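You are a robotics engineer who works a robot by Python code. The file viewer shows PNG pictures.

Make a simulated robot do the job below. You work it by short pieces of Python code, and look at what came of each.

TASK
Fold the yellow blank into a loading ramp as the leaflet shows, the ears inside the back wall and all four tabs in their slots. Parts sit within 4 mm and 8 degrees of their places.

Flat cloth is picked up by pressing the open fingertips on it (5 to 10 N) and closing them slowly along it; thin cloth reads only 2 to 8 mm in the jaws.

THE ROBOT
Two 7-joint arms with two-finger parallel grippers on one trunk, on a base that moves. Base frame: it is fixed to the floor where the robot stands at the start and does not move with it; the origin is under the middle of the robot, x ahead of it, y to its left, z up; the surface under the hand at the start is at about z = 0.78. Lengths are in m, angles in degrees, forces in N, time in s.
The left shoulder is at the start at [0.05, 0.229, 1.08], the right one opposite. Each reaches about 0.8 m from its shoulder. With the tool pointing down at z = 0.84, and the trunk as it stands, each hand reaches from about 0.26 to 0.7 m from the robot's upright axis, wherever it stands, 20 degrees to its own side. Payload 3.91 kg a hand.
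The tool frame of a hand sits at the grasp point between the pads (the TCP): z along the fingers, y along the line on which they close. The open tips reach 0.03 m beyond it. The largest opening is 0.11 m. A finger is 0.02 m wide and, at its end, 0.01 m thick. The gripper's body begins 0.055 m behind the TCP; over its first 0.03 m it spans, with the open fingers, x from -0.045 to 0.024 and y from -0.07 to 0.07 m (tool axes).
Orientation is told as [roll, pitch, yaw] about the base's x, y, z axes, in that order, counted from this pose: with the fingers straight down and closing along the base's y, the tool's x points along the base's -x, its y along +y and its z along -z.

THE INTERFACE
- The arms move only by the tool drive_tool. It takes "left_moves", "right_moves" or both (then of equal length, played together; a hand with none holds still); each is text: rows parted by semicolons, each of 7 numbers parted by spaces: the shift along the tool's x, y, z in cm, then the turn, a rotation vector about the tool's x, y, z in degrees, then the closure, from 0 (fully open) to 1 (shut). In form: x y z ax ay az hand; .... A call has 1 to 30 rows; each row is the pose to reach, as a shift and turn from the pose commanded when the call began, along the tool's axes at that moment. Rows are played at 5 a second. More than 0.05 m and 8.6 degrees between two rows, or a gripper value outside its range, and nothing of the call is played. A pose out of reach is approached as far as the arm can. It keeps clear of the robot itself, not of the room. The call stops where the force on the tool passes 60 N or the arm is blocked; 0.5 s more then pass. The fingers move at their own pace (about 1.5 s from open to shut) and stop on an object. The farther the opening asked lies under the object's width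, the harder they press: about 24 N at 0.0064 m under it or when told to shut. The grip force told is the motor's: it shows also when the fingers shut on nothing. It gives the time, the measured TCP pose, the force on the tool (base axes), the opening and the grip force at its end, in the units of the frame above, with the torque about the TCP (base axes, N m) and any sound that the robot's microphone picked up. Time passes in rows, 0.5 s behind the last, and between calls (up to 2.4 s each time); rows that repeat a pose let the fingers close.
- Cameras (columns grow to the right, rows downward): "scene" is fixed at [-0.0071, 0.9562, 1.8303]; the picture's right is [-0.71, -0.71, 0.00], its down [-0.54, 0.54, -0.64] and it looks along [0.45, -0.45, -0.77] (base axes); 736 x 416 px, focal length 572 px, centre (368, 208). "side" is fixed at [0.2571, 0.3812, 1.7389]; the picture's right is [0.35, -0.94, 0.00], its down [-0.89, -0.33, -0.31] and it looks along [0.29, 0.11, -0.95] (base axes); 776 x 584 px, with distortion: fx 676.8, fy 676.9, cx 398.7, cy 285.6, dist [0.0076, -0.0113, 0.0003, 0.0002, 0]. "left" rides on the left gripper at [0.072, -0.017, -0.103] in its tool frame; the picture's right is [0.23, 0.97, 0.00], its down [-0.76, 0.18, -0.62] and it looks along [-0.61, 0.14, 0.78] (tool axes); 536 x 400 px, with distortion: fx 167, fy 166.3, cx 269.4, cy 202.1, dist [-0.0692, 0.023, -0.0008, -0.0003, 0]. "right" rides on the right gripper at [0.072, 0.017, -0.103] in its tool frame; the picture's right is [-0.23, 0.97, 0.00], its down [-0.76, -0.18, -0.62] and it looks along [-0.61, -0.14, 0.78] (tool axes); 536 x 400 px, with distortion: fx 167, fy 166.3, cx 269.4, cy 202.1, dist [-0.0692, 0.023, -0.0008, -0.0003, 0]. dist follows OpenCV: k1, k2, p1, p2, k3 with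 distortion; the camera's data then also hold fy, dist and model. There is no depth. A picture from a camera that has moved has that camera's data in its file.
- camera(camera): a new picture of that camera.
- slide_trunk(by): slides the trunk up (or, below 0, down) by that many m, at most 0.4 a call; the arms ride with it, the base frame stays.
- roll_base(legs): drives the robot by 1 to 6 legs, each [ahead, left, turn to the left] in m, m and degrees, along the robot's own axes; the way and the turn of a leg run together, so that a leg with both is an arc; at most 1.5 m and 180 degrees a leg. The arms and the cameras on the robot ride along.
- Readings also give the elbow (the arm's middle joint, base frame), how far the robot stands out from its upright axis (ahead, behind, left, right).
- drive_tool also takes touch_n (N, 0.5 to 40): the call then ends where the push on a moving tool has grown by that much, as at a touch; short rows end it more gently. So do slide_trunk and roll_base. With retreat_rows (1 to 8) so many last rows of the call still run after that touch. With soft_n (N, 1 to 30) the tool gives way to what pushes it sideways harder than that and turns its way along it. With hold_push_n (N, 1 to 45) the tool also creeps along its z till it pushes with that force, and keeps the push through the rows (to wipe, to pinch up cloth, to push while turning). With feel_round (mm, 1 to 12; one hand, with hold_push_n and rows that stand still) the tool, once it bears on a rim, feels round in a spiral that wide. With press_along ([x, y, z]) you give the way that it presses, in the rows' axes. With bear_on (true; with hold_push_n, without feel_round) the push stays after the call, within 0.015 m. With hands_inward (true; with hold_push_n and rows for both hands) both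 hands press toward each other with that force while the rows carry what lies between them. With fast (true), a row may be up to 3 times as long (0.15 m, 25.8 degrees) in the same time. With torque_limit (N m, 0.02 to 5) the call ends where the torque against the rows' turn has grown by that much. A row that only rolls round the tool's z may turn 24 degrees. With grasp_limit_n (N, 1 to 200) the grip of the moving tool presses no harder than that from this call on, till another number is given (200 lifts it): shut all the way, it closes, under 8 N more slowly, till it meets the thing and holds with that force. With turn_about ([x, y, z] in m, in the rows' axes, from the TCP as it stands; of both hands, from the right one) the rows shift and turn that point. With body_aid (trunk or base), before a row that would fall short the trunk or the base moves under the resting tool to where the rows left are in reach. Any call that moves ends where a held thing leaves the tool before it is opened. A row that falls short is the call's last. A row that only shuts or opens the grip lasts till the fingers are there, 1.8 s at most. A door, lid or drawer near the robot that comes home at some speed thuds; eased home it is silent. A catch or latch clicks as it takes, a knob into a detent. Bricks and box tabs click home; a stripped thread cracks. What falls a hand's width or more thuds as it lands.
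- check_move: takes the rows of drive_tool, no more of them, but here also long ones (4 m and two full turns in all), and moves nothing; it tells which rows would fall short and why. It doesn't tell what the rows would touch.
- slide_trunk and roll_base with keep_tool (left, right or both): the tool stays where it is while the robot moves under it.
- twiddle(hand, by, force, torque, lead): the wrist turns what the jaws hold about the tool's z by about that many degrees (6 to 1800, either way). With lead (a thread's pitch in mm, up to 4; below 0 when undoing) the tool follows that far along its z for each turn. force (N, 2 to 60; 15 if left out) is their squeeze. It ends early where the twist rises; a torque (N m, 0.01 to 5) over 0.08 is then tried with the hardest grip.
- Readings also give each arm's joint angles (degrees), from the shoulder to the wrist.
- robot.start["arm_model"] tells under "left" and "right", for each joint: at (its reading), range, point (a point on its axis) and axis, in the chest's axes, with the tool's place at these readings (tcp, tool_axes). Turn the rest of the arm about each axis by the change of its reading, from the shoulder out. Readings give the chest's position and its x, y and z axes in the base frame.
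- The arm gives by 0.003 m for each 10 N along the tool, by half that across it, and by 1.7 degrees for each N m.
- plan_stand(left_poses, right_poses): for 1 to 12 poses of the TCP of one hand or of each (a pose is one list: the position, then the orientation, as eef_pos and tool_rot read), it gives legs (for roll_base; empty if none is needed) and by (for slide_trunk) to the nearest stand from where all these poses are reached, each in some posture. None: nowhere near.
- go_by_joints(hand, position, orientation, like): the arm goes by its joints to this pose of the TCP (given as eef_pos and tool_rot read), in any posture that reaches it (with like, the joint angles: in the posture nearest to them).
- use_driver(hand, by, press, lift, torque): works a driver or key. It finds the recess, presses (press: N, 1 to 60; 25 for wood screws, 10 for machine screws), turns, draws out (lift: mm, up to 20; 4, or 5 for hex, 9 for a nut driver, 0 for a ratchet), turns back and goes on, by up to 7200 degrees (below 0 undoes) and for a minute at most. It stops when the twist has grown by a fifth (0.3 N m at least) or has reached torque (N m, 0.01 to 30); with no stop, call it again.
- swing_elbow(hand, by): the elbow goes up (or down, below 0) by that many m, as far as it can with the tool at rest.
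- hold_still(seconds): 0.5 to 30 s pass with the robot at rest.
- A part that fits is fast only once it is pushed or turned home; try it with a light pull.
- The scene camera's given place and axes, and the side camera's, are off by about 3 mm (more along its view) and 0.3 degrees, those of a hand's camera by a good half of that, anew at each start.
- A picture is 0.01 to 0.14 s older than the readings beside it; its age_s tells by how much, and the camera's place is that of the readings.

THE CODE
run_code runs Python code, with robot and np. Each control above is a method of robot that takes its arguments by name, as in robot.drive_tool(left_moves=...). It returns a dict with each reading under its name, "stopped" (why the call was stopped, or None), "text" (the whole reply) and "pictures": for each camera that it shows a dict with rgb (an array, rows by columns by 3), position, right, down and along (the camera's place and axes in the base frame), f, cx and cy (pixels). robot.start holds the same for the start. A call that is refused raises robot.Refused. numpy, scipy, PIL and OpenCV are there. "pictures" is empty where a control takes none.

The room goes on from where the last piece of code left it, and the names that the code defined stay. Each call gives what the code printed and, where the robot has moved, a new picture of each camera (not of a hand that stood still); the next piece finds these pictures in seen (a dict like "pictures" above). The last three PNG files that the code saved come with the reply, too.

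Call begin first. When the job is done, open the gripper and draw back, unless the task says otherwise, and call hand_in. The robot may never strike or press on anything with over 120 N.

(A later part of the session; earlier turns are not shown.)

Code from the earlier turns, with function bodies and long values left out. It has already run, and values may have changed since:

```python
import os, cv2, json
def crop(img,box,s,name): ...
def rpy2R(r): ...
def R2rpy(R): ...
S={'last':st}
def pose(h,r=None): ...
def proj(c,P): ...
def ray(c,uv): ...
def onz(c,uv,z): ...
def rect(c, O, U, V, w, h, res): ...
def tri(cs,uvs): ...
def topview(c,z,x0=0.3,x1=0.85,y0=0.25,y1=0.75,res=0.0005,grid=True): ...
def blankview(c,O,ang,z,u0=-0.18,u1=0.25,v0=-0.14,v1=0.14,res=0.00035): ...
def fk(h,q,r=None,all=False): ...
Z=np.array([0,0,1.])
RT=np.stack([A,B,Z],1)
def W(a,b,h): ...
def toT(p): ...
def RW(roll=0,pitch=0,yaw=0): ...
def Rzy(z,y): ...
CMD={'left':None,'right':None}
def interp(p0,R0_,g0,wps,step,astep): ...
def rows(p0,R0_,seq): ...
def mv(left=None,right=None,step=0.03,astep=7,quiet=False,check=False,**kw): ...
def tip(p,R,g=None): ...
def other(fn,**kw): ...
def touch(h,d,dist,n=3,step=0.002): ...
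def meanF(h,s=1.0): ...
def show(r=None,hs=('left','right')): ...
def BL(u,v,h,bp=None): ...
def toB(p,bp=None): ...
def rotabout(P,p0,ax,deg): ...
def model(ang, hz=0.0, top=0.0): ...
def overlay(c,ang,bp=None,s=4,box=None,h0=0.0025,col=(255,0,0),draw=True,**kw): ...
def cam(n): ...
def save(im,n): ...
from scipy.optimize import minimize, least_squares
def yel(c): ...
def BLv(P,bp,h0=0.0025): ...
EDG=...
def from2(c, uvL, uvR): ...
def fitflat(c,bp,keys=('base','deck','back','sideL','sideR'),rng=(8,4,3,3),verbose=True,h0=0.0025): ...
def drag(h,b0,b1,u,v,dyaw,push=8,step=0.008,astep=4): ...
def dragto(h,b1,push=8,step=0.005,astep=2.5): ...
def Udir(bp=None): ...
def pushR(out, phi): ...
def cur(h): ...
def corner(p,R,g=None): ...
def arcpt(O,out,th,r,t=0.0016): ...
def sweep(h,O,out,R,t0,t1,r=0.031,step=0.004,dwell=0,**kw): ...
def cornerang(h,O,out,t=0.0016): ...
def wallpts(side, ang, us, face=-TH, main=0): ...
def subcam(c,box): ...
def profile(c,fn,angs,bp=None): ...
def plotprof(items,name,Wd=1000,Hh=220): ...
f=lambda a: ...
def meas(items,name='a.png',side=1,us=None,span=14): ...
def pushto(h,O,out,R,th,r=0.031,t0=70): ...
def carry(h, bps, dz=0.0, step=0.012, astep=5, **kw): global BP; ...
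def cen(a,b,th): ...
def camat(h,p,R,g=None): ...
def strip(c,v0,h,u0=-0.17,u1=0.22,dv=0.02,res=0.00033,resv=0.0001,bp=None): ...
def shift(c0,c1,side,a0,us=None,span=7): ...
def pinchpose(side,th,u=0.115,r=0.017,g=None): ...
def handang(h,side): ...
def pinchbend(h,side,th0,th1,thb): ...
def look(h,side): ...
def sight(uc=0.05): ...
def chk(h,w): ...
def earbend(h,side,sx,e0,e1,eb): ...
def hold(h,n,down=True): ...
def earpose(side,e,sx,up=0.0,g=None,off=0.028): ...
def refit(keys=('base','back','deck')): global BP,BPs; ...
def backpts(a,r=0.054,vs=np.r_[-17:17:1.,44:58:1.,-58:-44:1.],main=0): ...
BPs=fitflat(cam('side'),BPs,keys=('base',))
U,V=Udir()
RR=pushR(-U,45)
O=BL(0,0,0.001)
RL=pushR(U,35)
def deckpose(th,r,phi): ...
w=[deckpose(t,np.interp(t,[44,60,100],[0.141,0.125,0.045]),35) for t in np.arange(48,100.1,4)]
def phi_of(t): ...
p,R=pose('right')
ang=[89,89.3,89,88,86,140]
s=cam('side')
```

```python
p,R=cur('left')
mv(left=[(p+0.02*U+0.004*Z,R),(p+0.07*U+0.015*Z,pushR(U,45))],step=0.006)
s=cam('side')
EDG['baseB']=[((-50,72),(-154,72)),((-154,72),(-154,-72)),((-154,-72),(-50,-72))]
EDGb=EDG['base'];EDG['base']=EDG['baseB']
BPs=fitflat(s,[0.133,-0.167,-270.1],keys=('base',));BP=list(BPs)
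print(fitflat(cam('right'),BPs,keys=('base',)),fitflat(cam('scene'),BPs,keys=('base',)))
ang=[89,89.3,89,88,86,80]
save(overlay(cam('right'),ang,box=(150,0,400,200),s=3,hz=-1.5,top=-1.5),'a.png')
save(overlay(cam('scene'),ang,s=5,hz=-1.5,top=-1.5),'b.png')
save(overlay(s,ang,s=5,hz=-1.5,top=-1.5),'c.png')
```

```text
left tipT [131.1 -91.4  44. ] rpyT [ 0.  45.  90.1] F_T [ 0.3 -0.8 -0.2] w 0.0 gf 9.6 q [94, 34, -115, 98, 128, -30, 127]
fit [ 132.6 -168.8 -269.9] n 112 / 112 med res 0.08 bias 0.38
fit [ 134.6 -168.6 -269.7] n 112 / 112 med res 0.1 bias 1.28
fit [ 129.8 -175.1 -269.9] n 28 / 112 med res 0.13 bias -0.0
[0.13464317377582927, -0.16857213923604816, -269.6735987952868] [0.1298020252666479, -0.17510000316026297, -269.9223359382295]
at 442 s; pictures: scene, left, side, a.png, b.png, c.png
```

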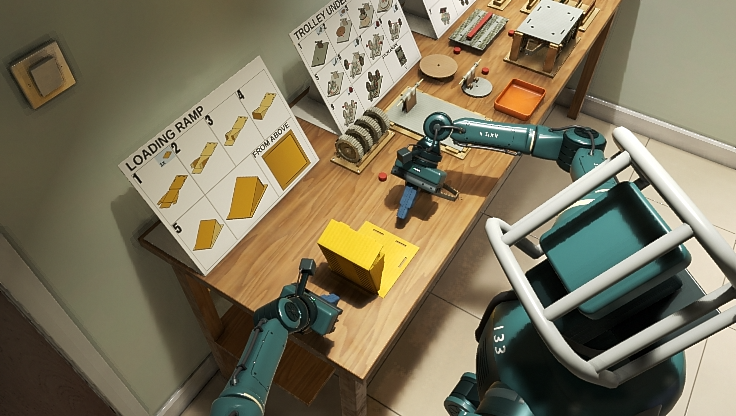

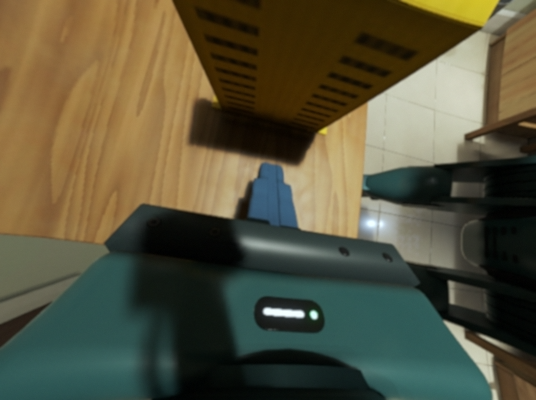

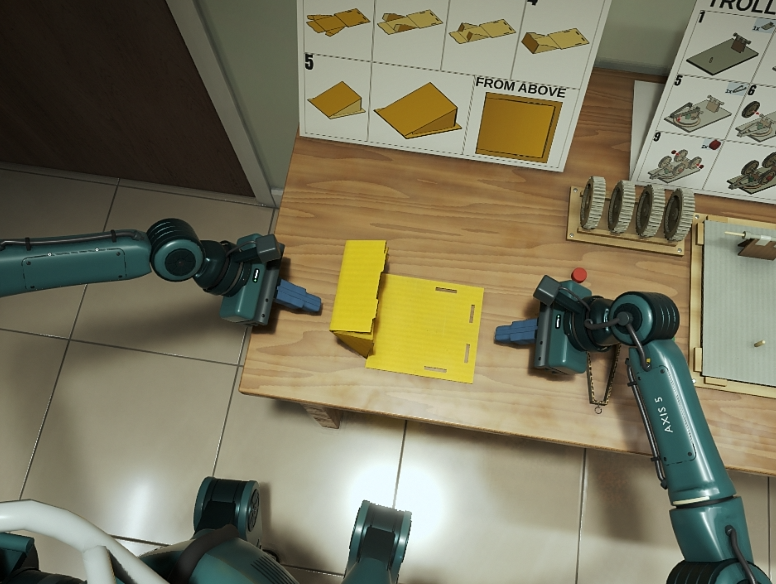

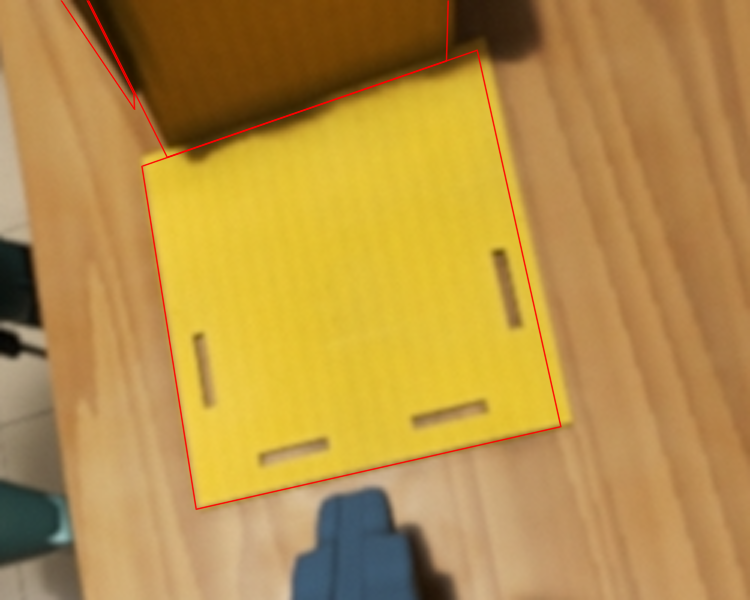

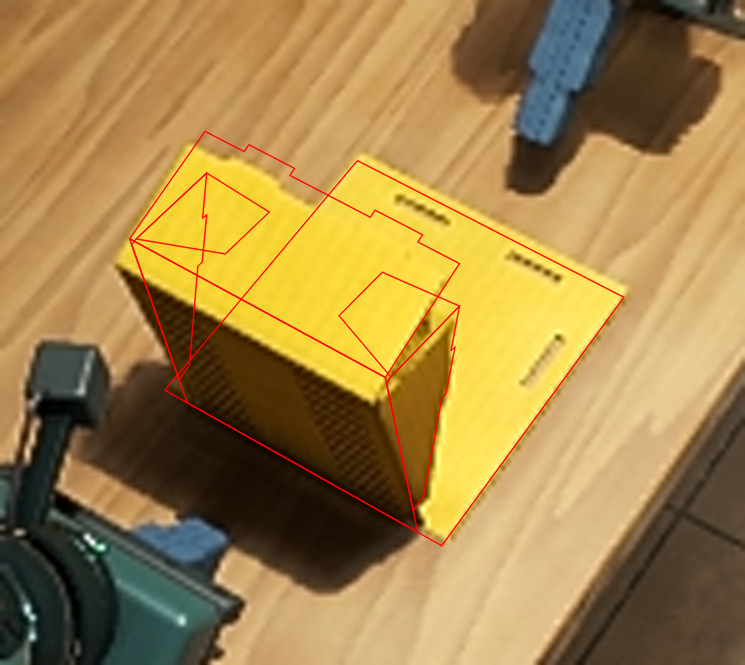

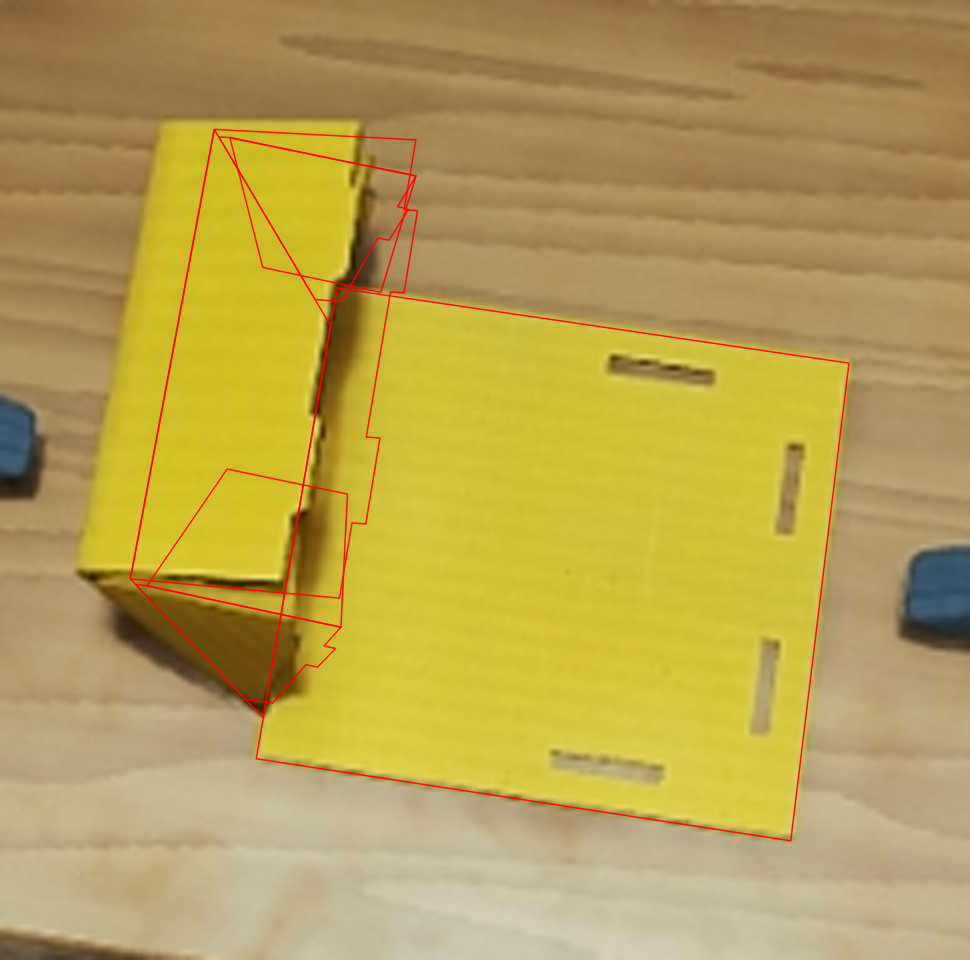

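```python
U,V=Udir();O=BL(0,0,0.001);RR=pushR(-U,32)
w=[tip(BL(-0.135,0,0.035),RR),tip(BL(-0.131,0,0.015),RR)]
chk('right',w);mv(right=w,step=0.012);hold('right',16);print(S['last']['right_elbow'])
mv(left=[deckpose(60,0.05,35),deckpose(70,0.045,35)],step=0.008,quiet=True)
for t0,t1 in((70,100),(100,124),(124,145)):
    mv(left=[deckpose(t,0.043,phi_of(t)) for t in np.arange(t0+3,t1+0.1,3)],step=0.004);print(meanF('left'),cornerang('left',O,U),np.array(S['last']['right_wrist_force'])@RT)
ang=[89,89.3,89,88,86,142]
s=cam('side')
save(overlay(cam('right'),ang,box=(100,0,440,240),s=3,hz=-1.5,top=-1.5),'a.png')
save(overlay(cam('scene'),ang,s=5,hz=-1.5,top=-1.5),'b.png')
save(overlay(s,ang,s=5,hz=-1.5,top=-1.5),'c.png')
```

```text
every row is in reach
right tipT [ 133.  -298.4   14.6] rpyT [  0.   57.5 -89.9] F_T [-0.  -0.1  0.3] w 0.0 gf 17.1 q [40, 57, -50, 84, -56, 71, -86]
right tipT [ 134.7 -297.1    9.8] rpyT [  1.   58.5 -89.2] F_T [ 0.2 -0.5 16.1] w 0.0 gf 16.4 q [39, 56, -49, 83, -56, 71, -87]
[0.2826, 0.0658, 0.9496]
left tipT [ 133.3 -169.4   36.5] rpyT [-0.5 54.6 89.7] F_T [-1.   1.8 -0.7] w 0.0 gf 9.5 q [83, 26, -107, 91, 130, -24, 122]
[-0.2712  0.6682 -1.3   ] (np.float64(100.34421791758882), np.float64(0.04443679424085496)) [-0.3717  0.1784 14.8   ]
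left tipT [ 133.8 -182.9   32.7] rpyT [-0.4 39.  89.8] F_T [-1.   1.7  1. ] w 0.0 gf 10.4 q [98, 13, -121, 88, 127, -26, 140]
[0.299  0.9595 1.5   ] (np.float64(122.09592087598925), np.float64(0.043684694259474556)) [-0.8388  0.8868 15.7   ]
left tipT [ 132.8 -194.6   25.2] rpyT [-0.1 23.9 90.1] F_T [-0.1  0.   2.2] w 0.0 gf 10.3 q [106, 0, -128, 81, 129, -36, 149]
[1.1002 0.3867 2.    ] (np.float64(143.11851835042833), np.float64(0.04442357804138836)) [-1.0976  0.1232 15.2   ]
at 457 s; pictures: scene, right, left, side, a.png, b.png, c.png
```

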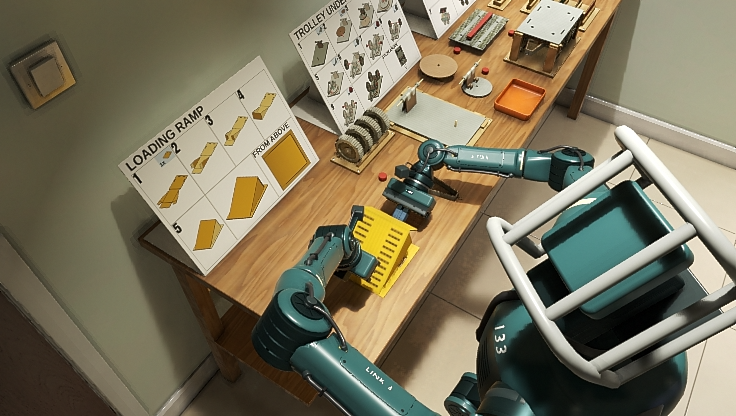

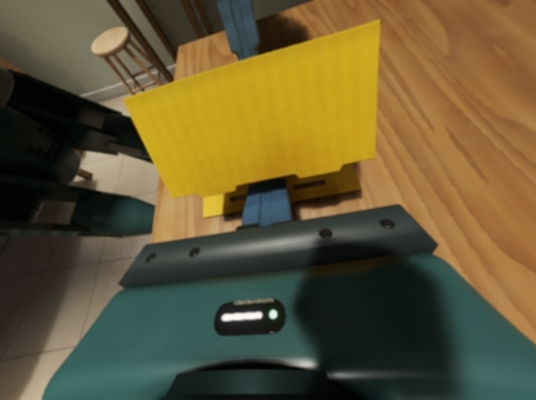

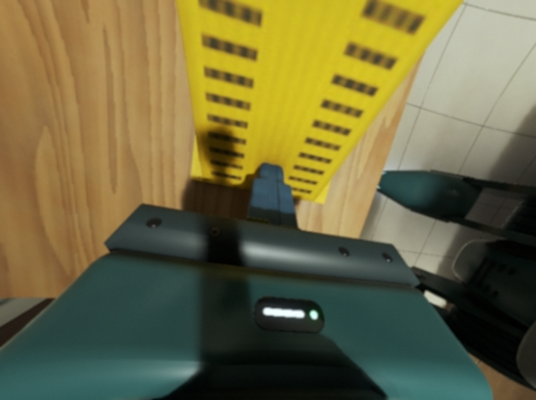

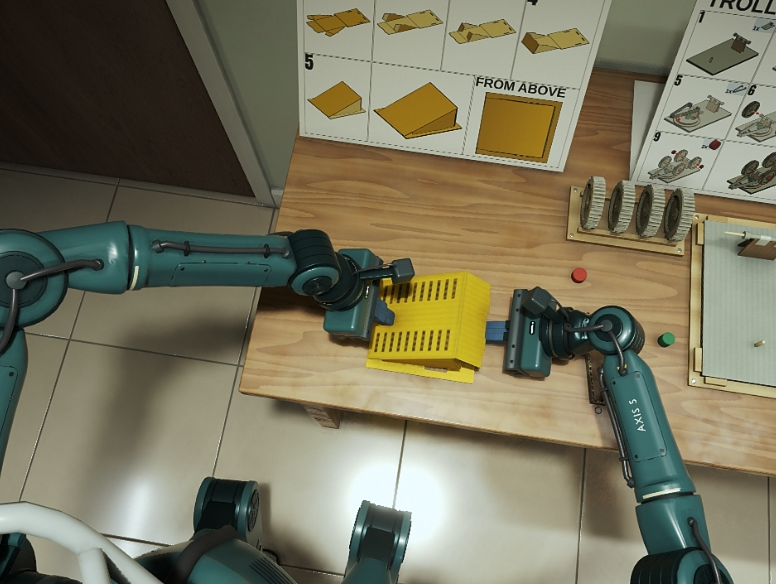

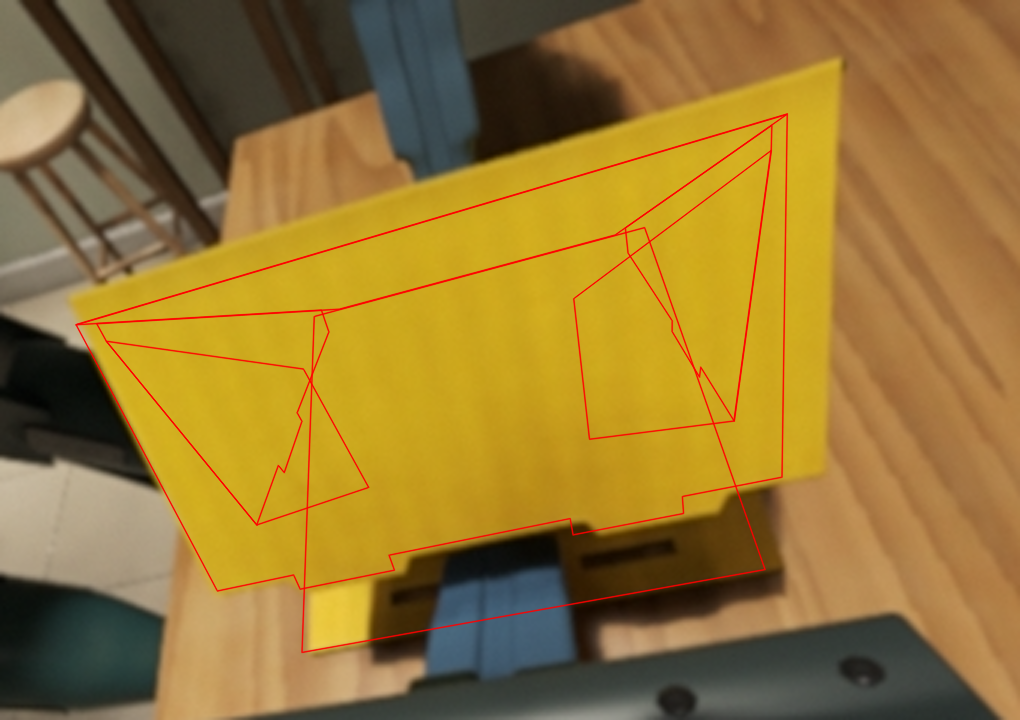

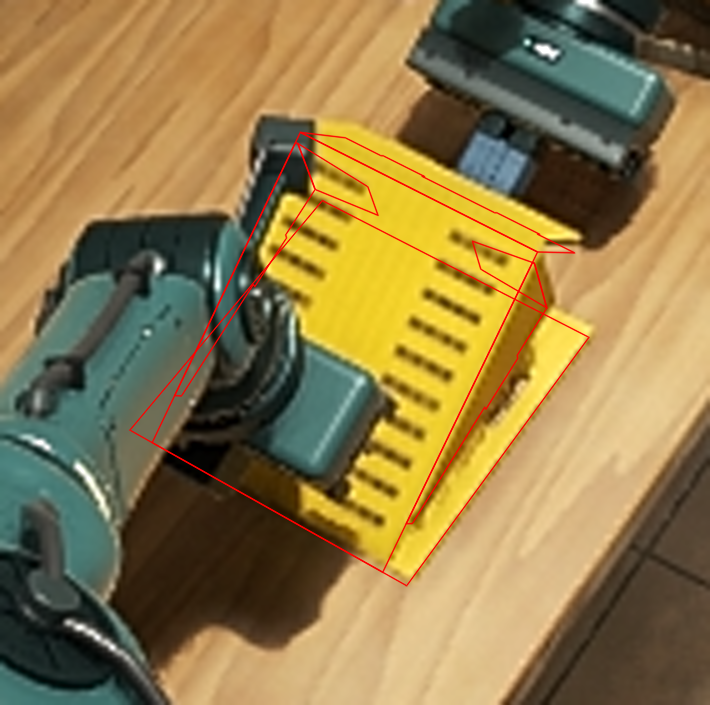

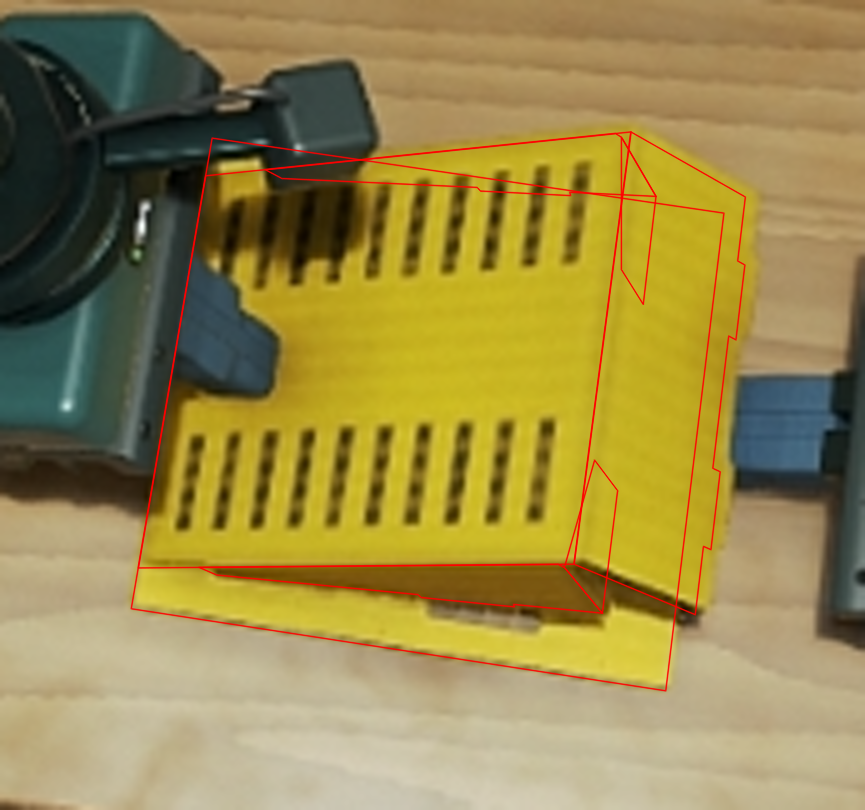

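```python
p,R=pose('right');CMD['right']=None
mv(right=[(p+0.008*Z-0.004*U,R),(p+0.010*Z-0.02*U,R),(p+0.016*Z-0.06*U,R)],step=0.007)
mv(left=[deckpose(t,0.043,phi_of(t)) for t in (148,151,153)],step=0.003);print(meanF('left'),cornerang('left',O,U))
RP=pushR(-U,55)
mv(right=[corner(BL(-0.192,0,0.036),RP)],step=0.008)
s=cam('side');c=cam('right')
print(fitflat(s,BPs,keys=('base',),rng=(5,3,3)))
ang=[89,89.3,89,88,86,152]
save(overlay(c,ang,box=(100,0,440,240),s=3,hz=-1.5,top=-3),'a.png')
save(overlay(s,ang,s=6,hz=-1.5,top=-3),'c.png')
```

```text
right tipT [ 134.  -358.2   20. ] rpyT [  0.2  57.6 -89.8] F_T [-0.6  0.4  0.1] w 0.0 gf 17.2 q [40, 60, -47, 76, -53, 78, -92]
left tipT [ 133.4 -196.2   19.2] rpyT [-0.2 18.2 90.1] F_T [-0.2  0.   2.7] w 0.0 gf 10.3 q [107, -5, -129, 78, 130, -40, 151]
[0.9043 0.4269 2.2   ] (np.float64(152.30868323204905), np.float64(0.04222422288445803))
right tipT [ 131.6 -369.2   29.1] rpyT [  0.   34.7 -89.7] F_T [-0.4 -0.1  0.1] w 0.0 gf 16.3 q [50, 63, -53, 89, -74, 79, -74]
fit [ 135.6 -169.  -269.9] n 49 / 112 med res 0.13 bias 2.55
[0.13558879893689477, -0.1689745544310798, -269.90828954364196]
at 462 s; pictures: scene, right, left, side, a.png, c.png
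```

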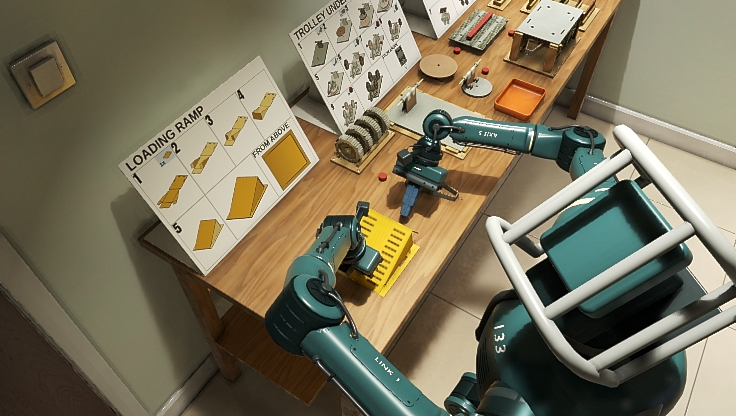

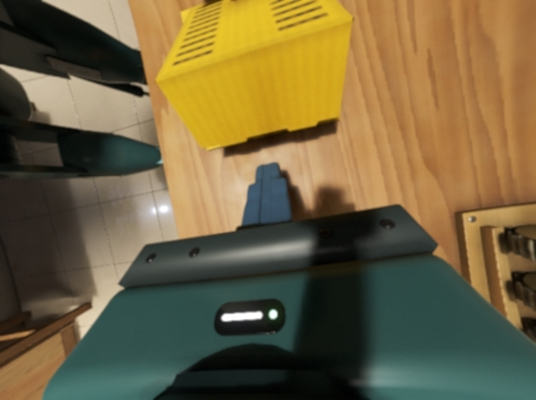

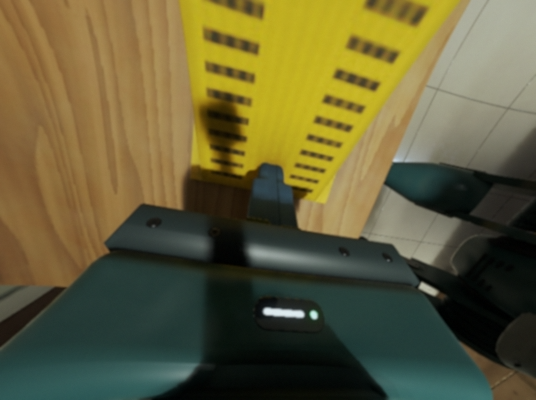

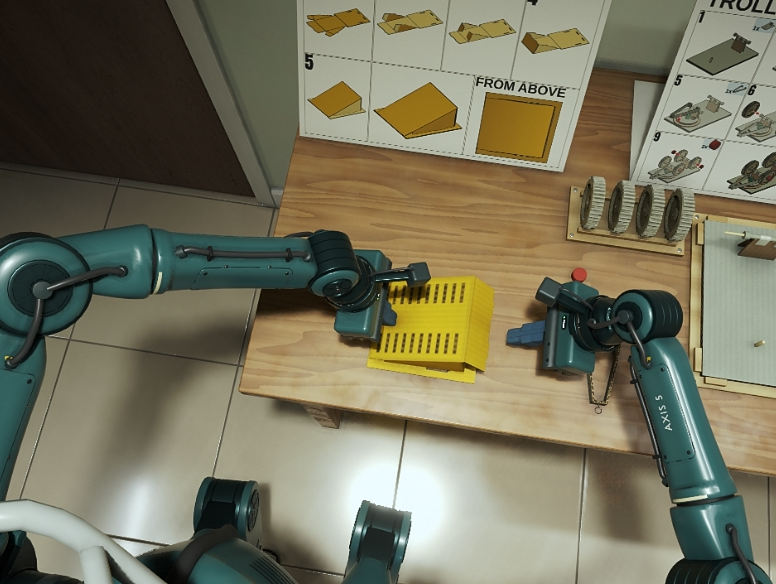

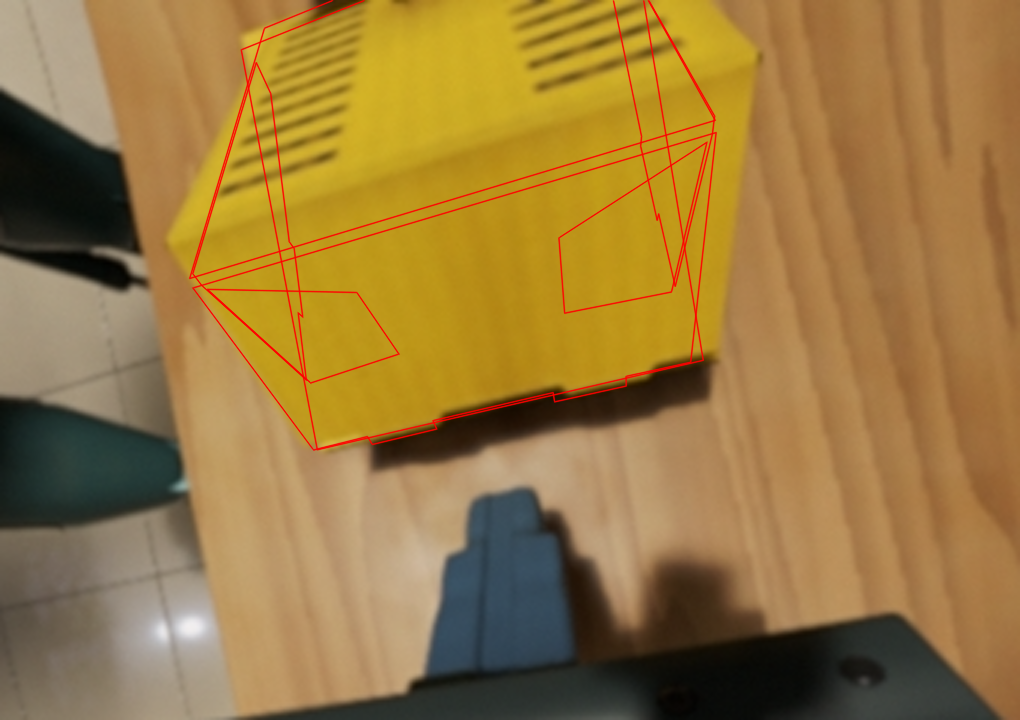

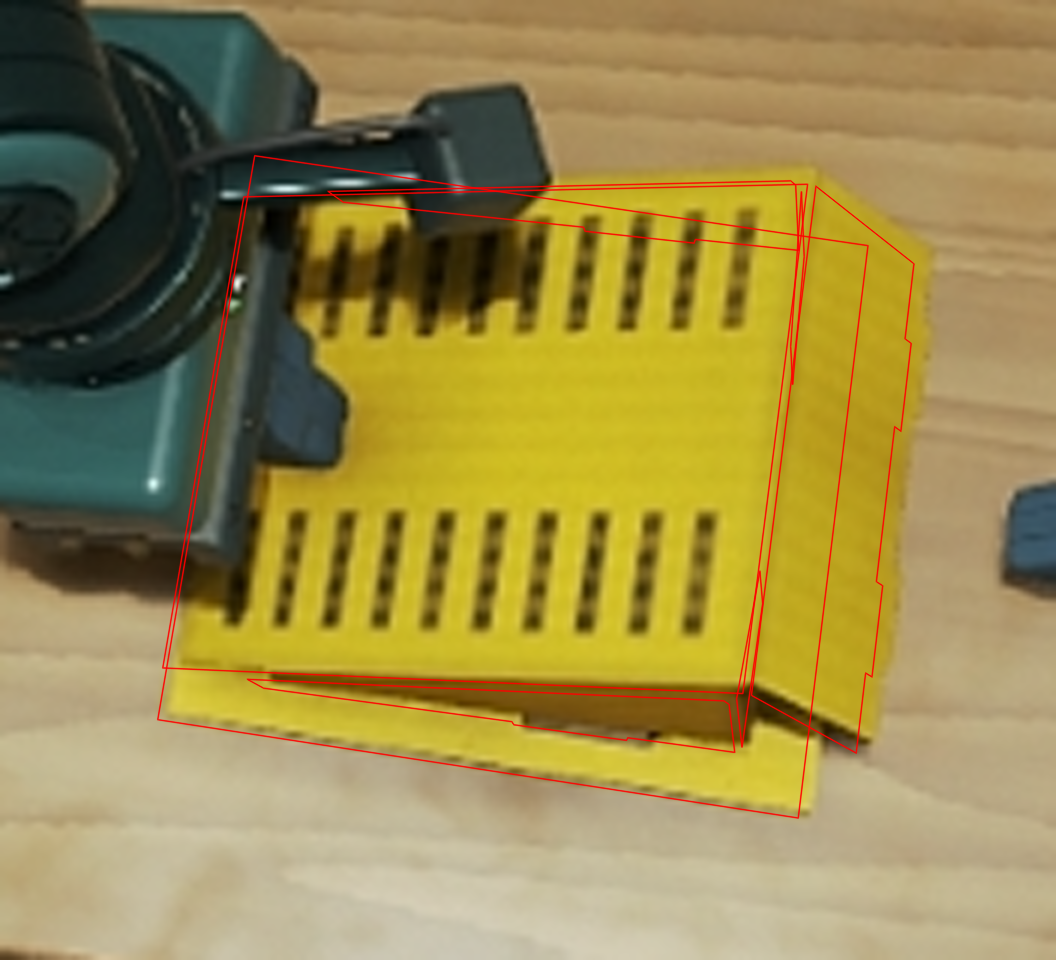

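```python
def pt3(kind,v,th,bk):
    ax0=np.array([0,0,-1.5])
    if kind=='ridge':   # outer side of the back crease
        t=np.radians(bk/2);P=np.array([[151.3+1.5*np.sin(t),v,-1.5-1.5*np.cos(t)]])
    elif kind=='low':
        P=rotabout(np.array([[205.3,v,-3.0]]),np.array([151.3,0,-1.5]),[0,-1,0],bk)
    elif kind=='b0': return np.array([[0,v,0.]])
    elif kind=='b1': return np.array([[-154,v,0.]])
    return rotabout(P,ax0,[0,-1,0],th)
def fitpts(obs,x0,wt=(0.2,0.2,1,0,0.1)):
    def f(x):
        bp=[x[0]/1e3,x[1]/1e3,x[2]]
        r=[(proj(c,BLv(pt3(k,v,x[3],x[4]),bp))[0]-np.array(uv)) for c,k,v,uv in obs]
        return np.concatenate(r+[(x-np.array(x0))*np.array(wt)])
    s=least_squares(f,x0);print(np.round(s.x,1),np.round(s.fun[:-5],1));return s.x
cr=lambda p,box,s:((p[0]+0.5)/s-0.5+box[0],(p[1]+0.5)/s-0.5+box[1])
bx=(100,0)
obs=[(c,'ridge',60,cr((167,241),bx,3)),(c,'ridge',-60,cr((761,57),bx,3)),(c,'low',60,cr((316,450),bx,3)),(c,'low',-60,cr((719,359),bx,3)),(c,'b0',72,cr((241,37),bx,3))]
x=fitpts(obs,[136,-171,-269.9,150,86])
BPs=[0.1343,-0.1713,-269.9];BP=list(BPs)
ang=[89,89.3,89,88,x[4],x[3]]
save(overlay(s,ang,s=6,hz=-1.5,top=-3),'c.png')
save(overlay(cam('scene'),ang,s=6,hz=-1.5,top=-3,bp=[BP[0]-0.003,BP[1]-0.005,BP[2]]),'b.png')
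save(overlay(cam('left'),ang,box=(150,0,480,240),s=3,hz=-1.5,top=-3),'a.png')
```

```text
[ 137.7 -171.4 -270.   148.1   81.1] [ 2.6 -0.  -1.8  0.4 -3.5 -0.4  1.3 -2.   2.6  1.9]
at 462 s; pictures: c.png, b.png, a.png
```

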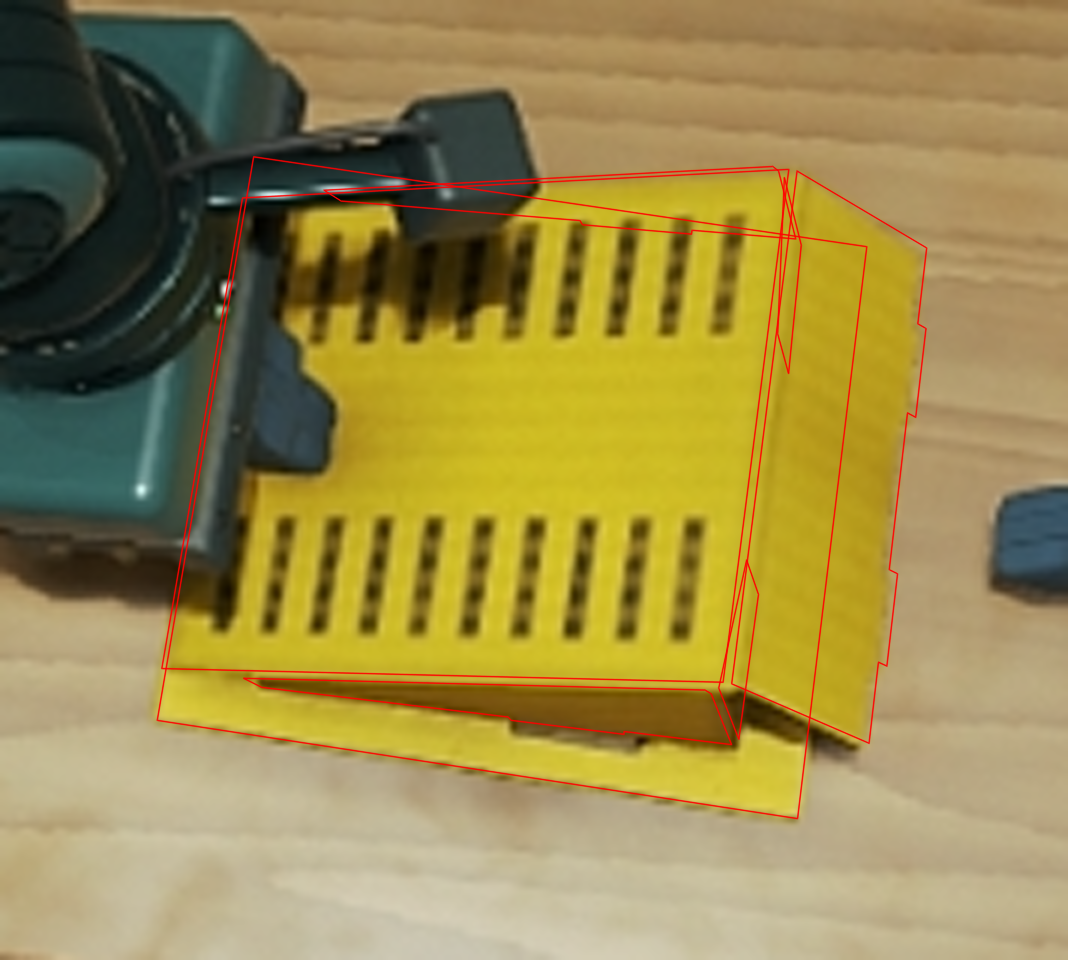

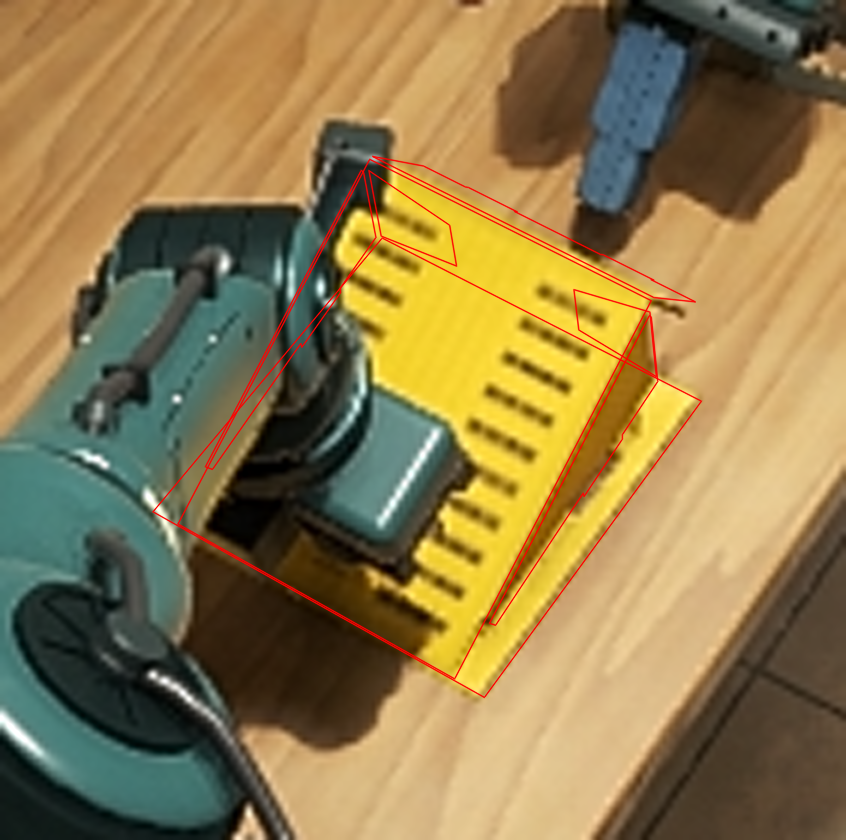

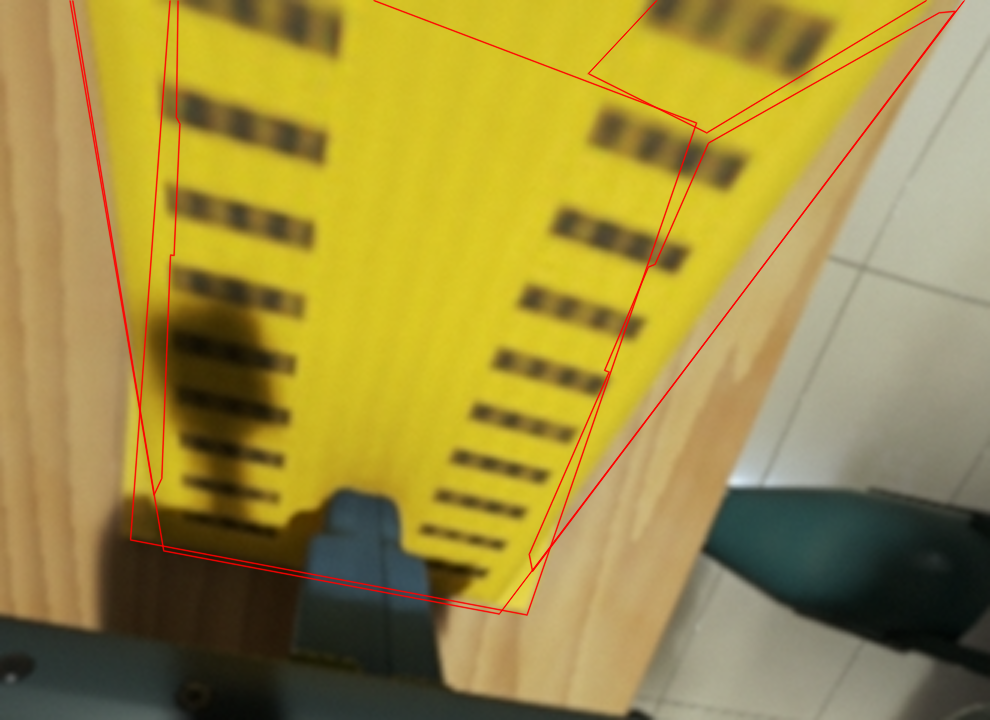

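```python
U,V=Udir();O=BL(0,0,0.001);print(cornerang('left',O,U))
mv(left=[deckpose(153.5,0.041,74)]*2,step=0.002);print(meanF('left'),cornerang('left',O,U))
def backpt(th,bk,r=40.,v=0):
    P=rotabout(np.array([[151.3+r,v,-3.0]]),np.array([151.3,0,-1.5]),[0,-1,0],bk)
    return BLv(rotabout(P,np.array([0,0,-1.5]),[0,-1,0],th),BP)[0]
def state(tag=''):
    r=other('hold_still',seconds=1.0)
    pr,Rr=pose('right');q=toB(pr+0.03*Rr[:,2]+0.01*Rr[:,0])*1000
    pl,Rl=pose('left');ql=toB(pl+0.03*Rl[:,2]+0.01*Rl[:,0])*1000
    print(tag,'FL',np.round(np.array(r['left_wrist_force'])@RT,1),'FR',np.round(np.array(r['right_wrist_force'])@RT,1),'cornerL',np.round(ql,1),'cornerR',np.round(q,1),snd(r))
def snd(r): return [l for l in r['text'].split('\n') if 'sound' in l.lower() or 'click' in l.lower() or 'heard' in l.lower()]
ims=[]
mv(right=[corner(backpt(152.5,72),RP)],step=0.006,quiet=True);state('pre');ims.append(cam('right'))
for b0_,b1_ in((72,92),(92,104)):
    r=mv(right=[corner(backpt(152.5,b),RP) for b in np.arange(b0_+2,b1_+0.1,2)],step=0.002,quiet=True);print(snd(r));state(str(b1_));ims.append(cam('right'))
save(np.vstack([np.hstack([overlay(c,[89,89.3,89,88,b,152.5],box=(130,40,400,230),s=2.2,hz=-1.5,top=-3) for c,b in zip(ims[:2],(85,92))]),np.hstack([overlay(ims[2],[89,89.3,89,88,104,152.5],box=(130,40,400,230),s=2.2,hz=-1.5,top=-3,draw=d) for d in(True,False)])]),'a.png')
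save(overlay(cam('side'),[89,89.3,89,88,104,152.5],s=6,hz=-1.5,top=-3),'c.png')
```

```text
(np.float64(149.19365387013195), np.float64(0.041133559632408674))
left tipT [ 135.6 -197.6   20.1] rpyT [ 0.  16.  90.1] F_T [-0.3  0.3  1.4] w 0.0 gf 9.7 q [106, -7, -129, 75, 130, -43, 151]
[-0.6481 -0.1732  1.2   ] (np.float64(150.9443475345795), np.float64(0.04199925611415135))
pre FL [-0.6  0.2  1.6] FR [-0.1  0.2 -0.4] cornerL [-35.8  -1.3  22.8] cornerR [-165.8    0.8   44.6] []
[]
92 FL [1.  1.7 1.1] FR [ 1.1 -1.1 -0.6] cornerL [-35.7  -1.3  22.7] cornerR [-153.3    0.7   34.7] []
[]
104 FL [-0.3  1.8  0.7] FR [ 0.  -1.8  1. ] cornerL [-35.5  -1.4  22.7] cornerR [-145.5   -0.8   32.8] []
at 472 s; pictures: scene, right, side, a.png, c.png
```

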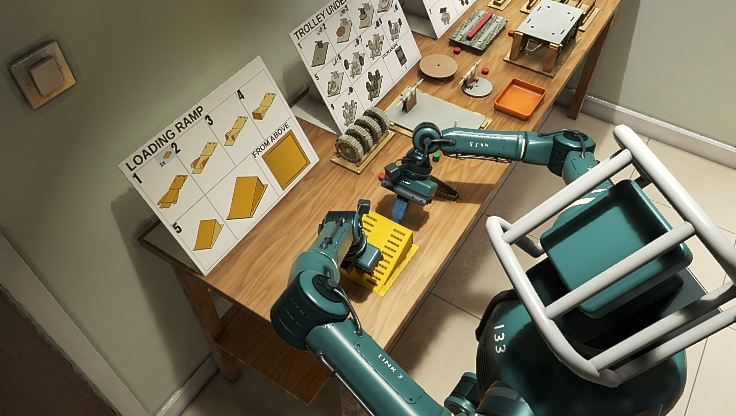

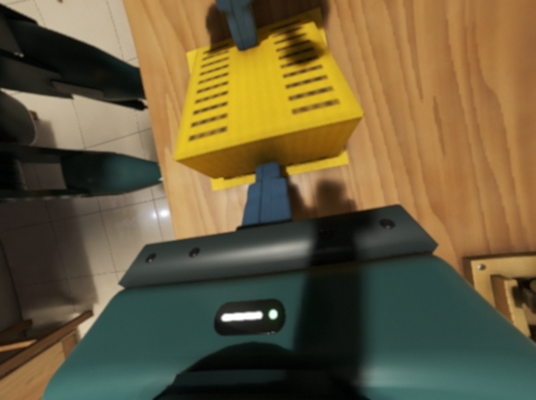

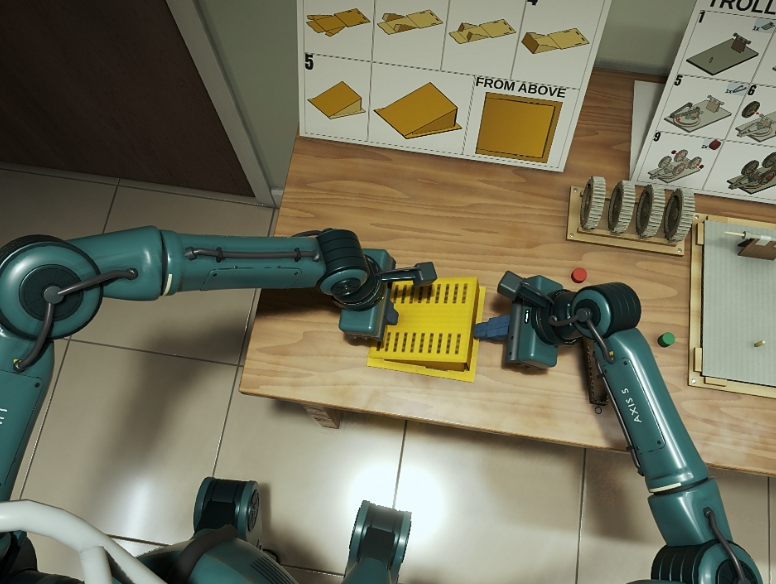

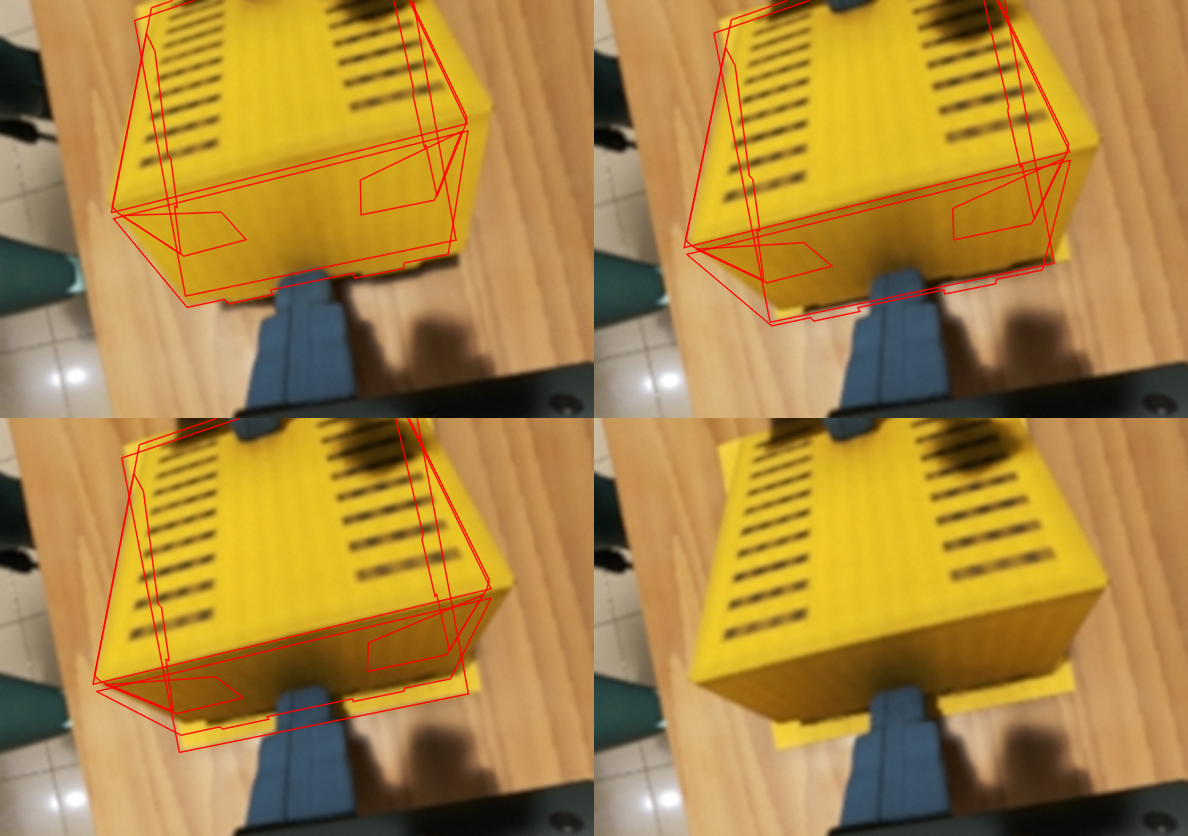

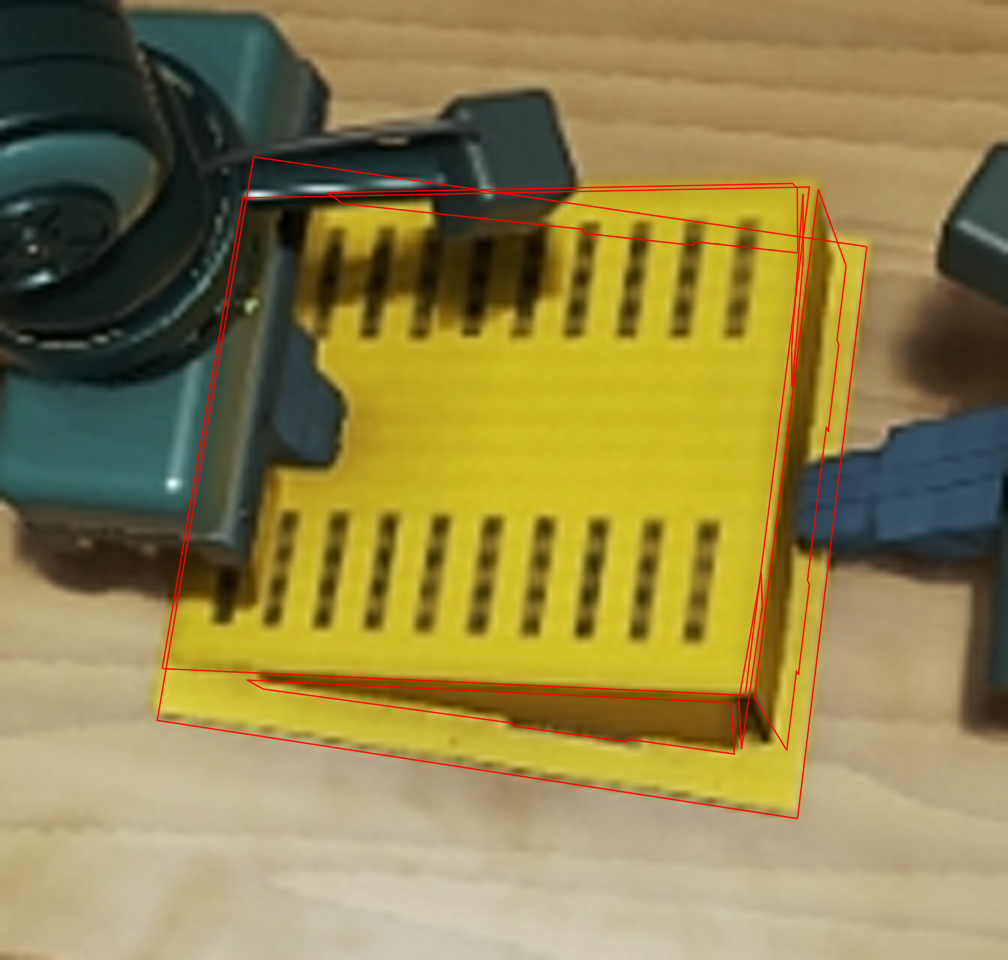

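```python
ims=[];ss=[]
for b in (107,110,112.5):
    r=mv(right=[corner(backpt(152.5,b),RP)]*2,step=0.001,quiet=True);state(str(b));ims.append(cam('right'));ss.append(cam('side'))
    if -(np.array(S['last']['right_wrist_force'])@RT)[1]>4.2: break
save(np.vstack([cv2.resize(c['rgb'][105:205,160:380],None,fx=4,fy=4,interpolation=cv2.INTER_CUBIC) for c in ims]),'a.png')
save(np.hstack([cv2.resize(c['rgb'][270:390,440:500],None,fx=7,fy=7,interpolation=cv2.INTER_CUBIC) for c in ss]),'b.png')
```

```text
107 FL [0.5 0.8 1.2] FR [ 0.3 -1.3  0.2] cornerL [-35.7  -1.5  22.7] cornerR [-142.9    0.2   31.5] []
110 FL [0.4 2.3 1.3] FR [ 0.3 -2.3  0.5] cornerL [-35.5  -1.4  22.7] cornerR [-141.7   -0.6   30.2] []
112.5 FL [0.  3.6 1.2] FR [-0.3 -3.2  0.3] cornerL [-35.7  -1.   20.3] cornerR [-139.8   -1.1   30.4] []
at 478 s; pictures: scene, right, side, a.png, b.png
```

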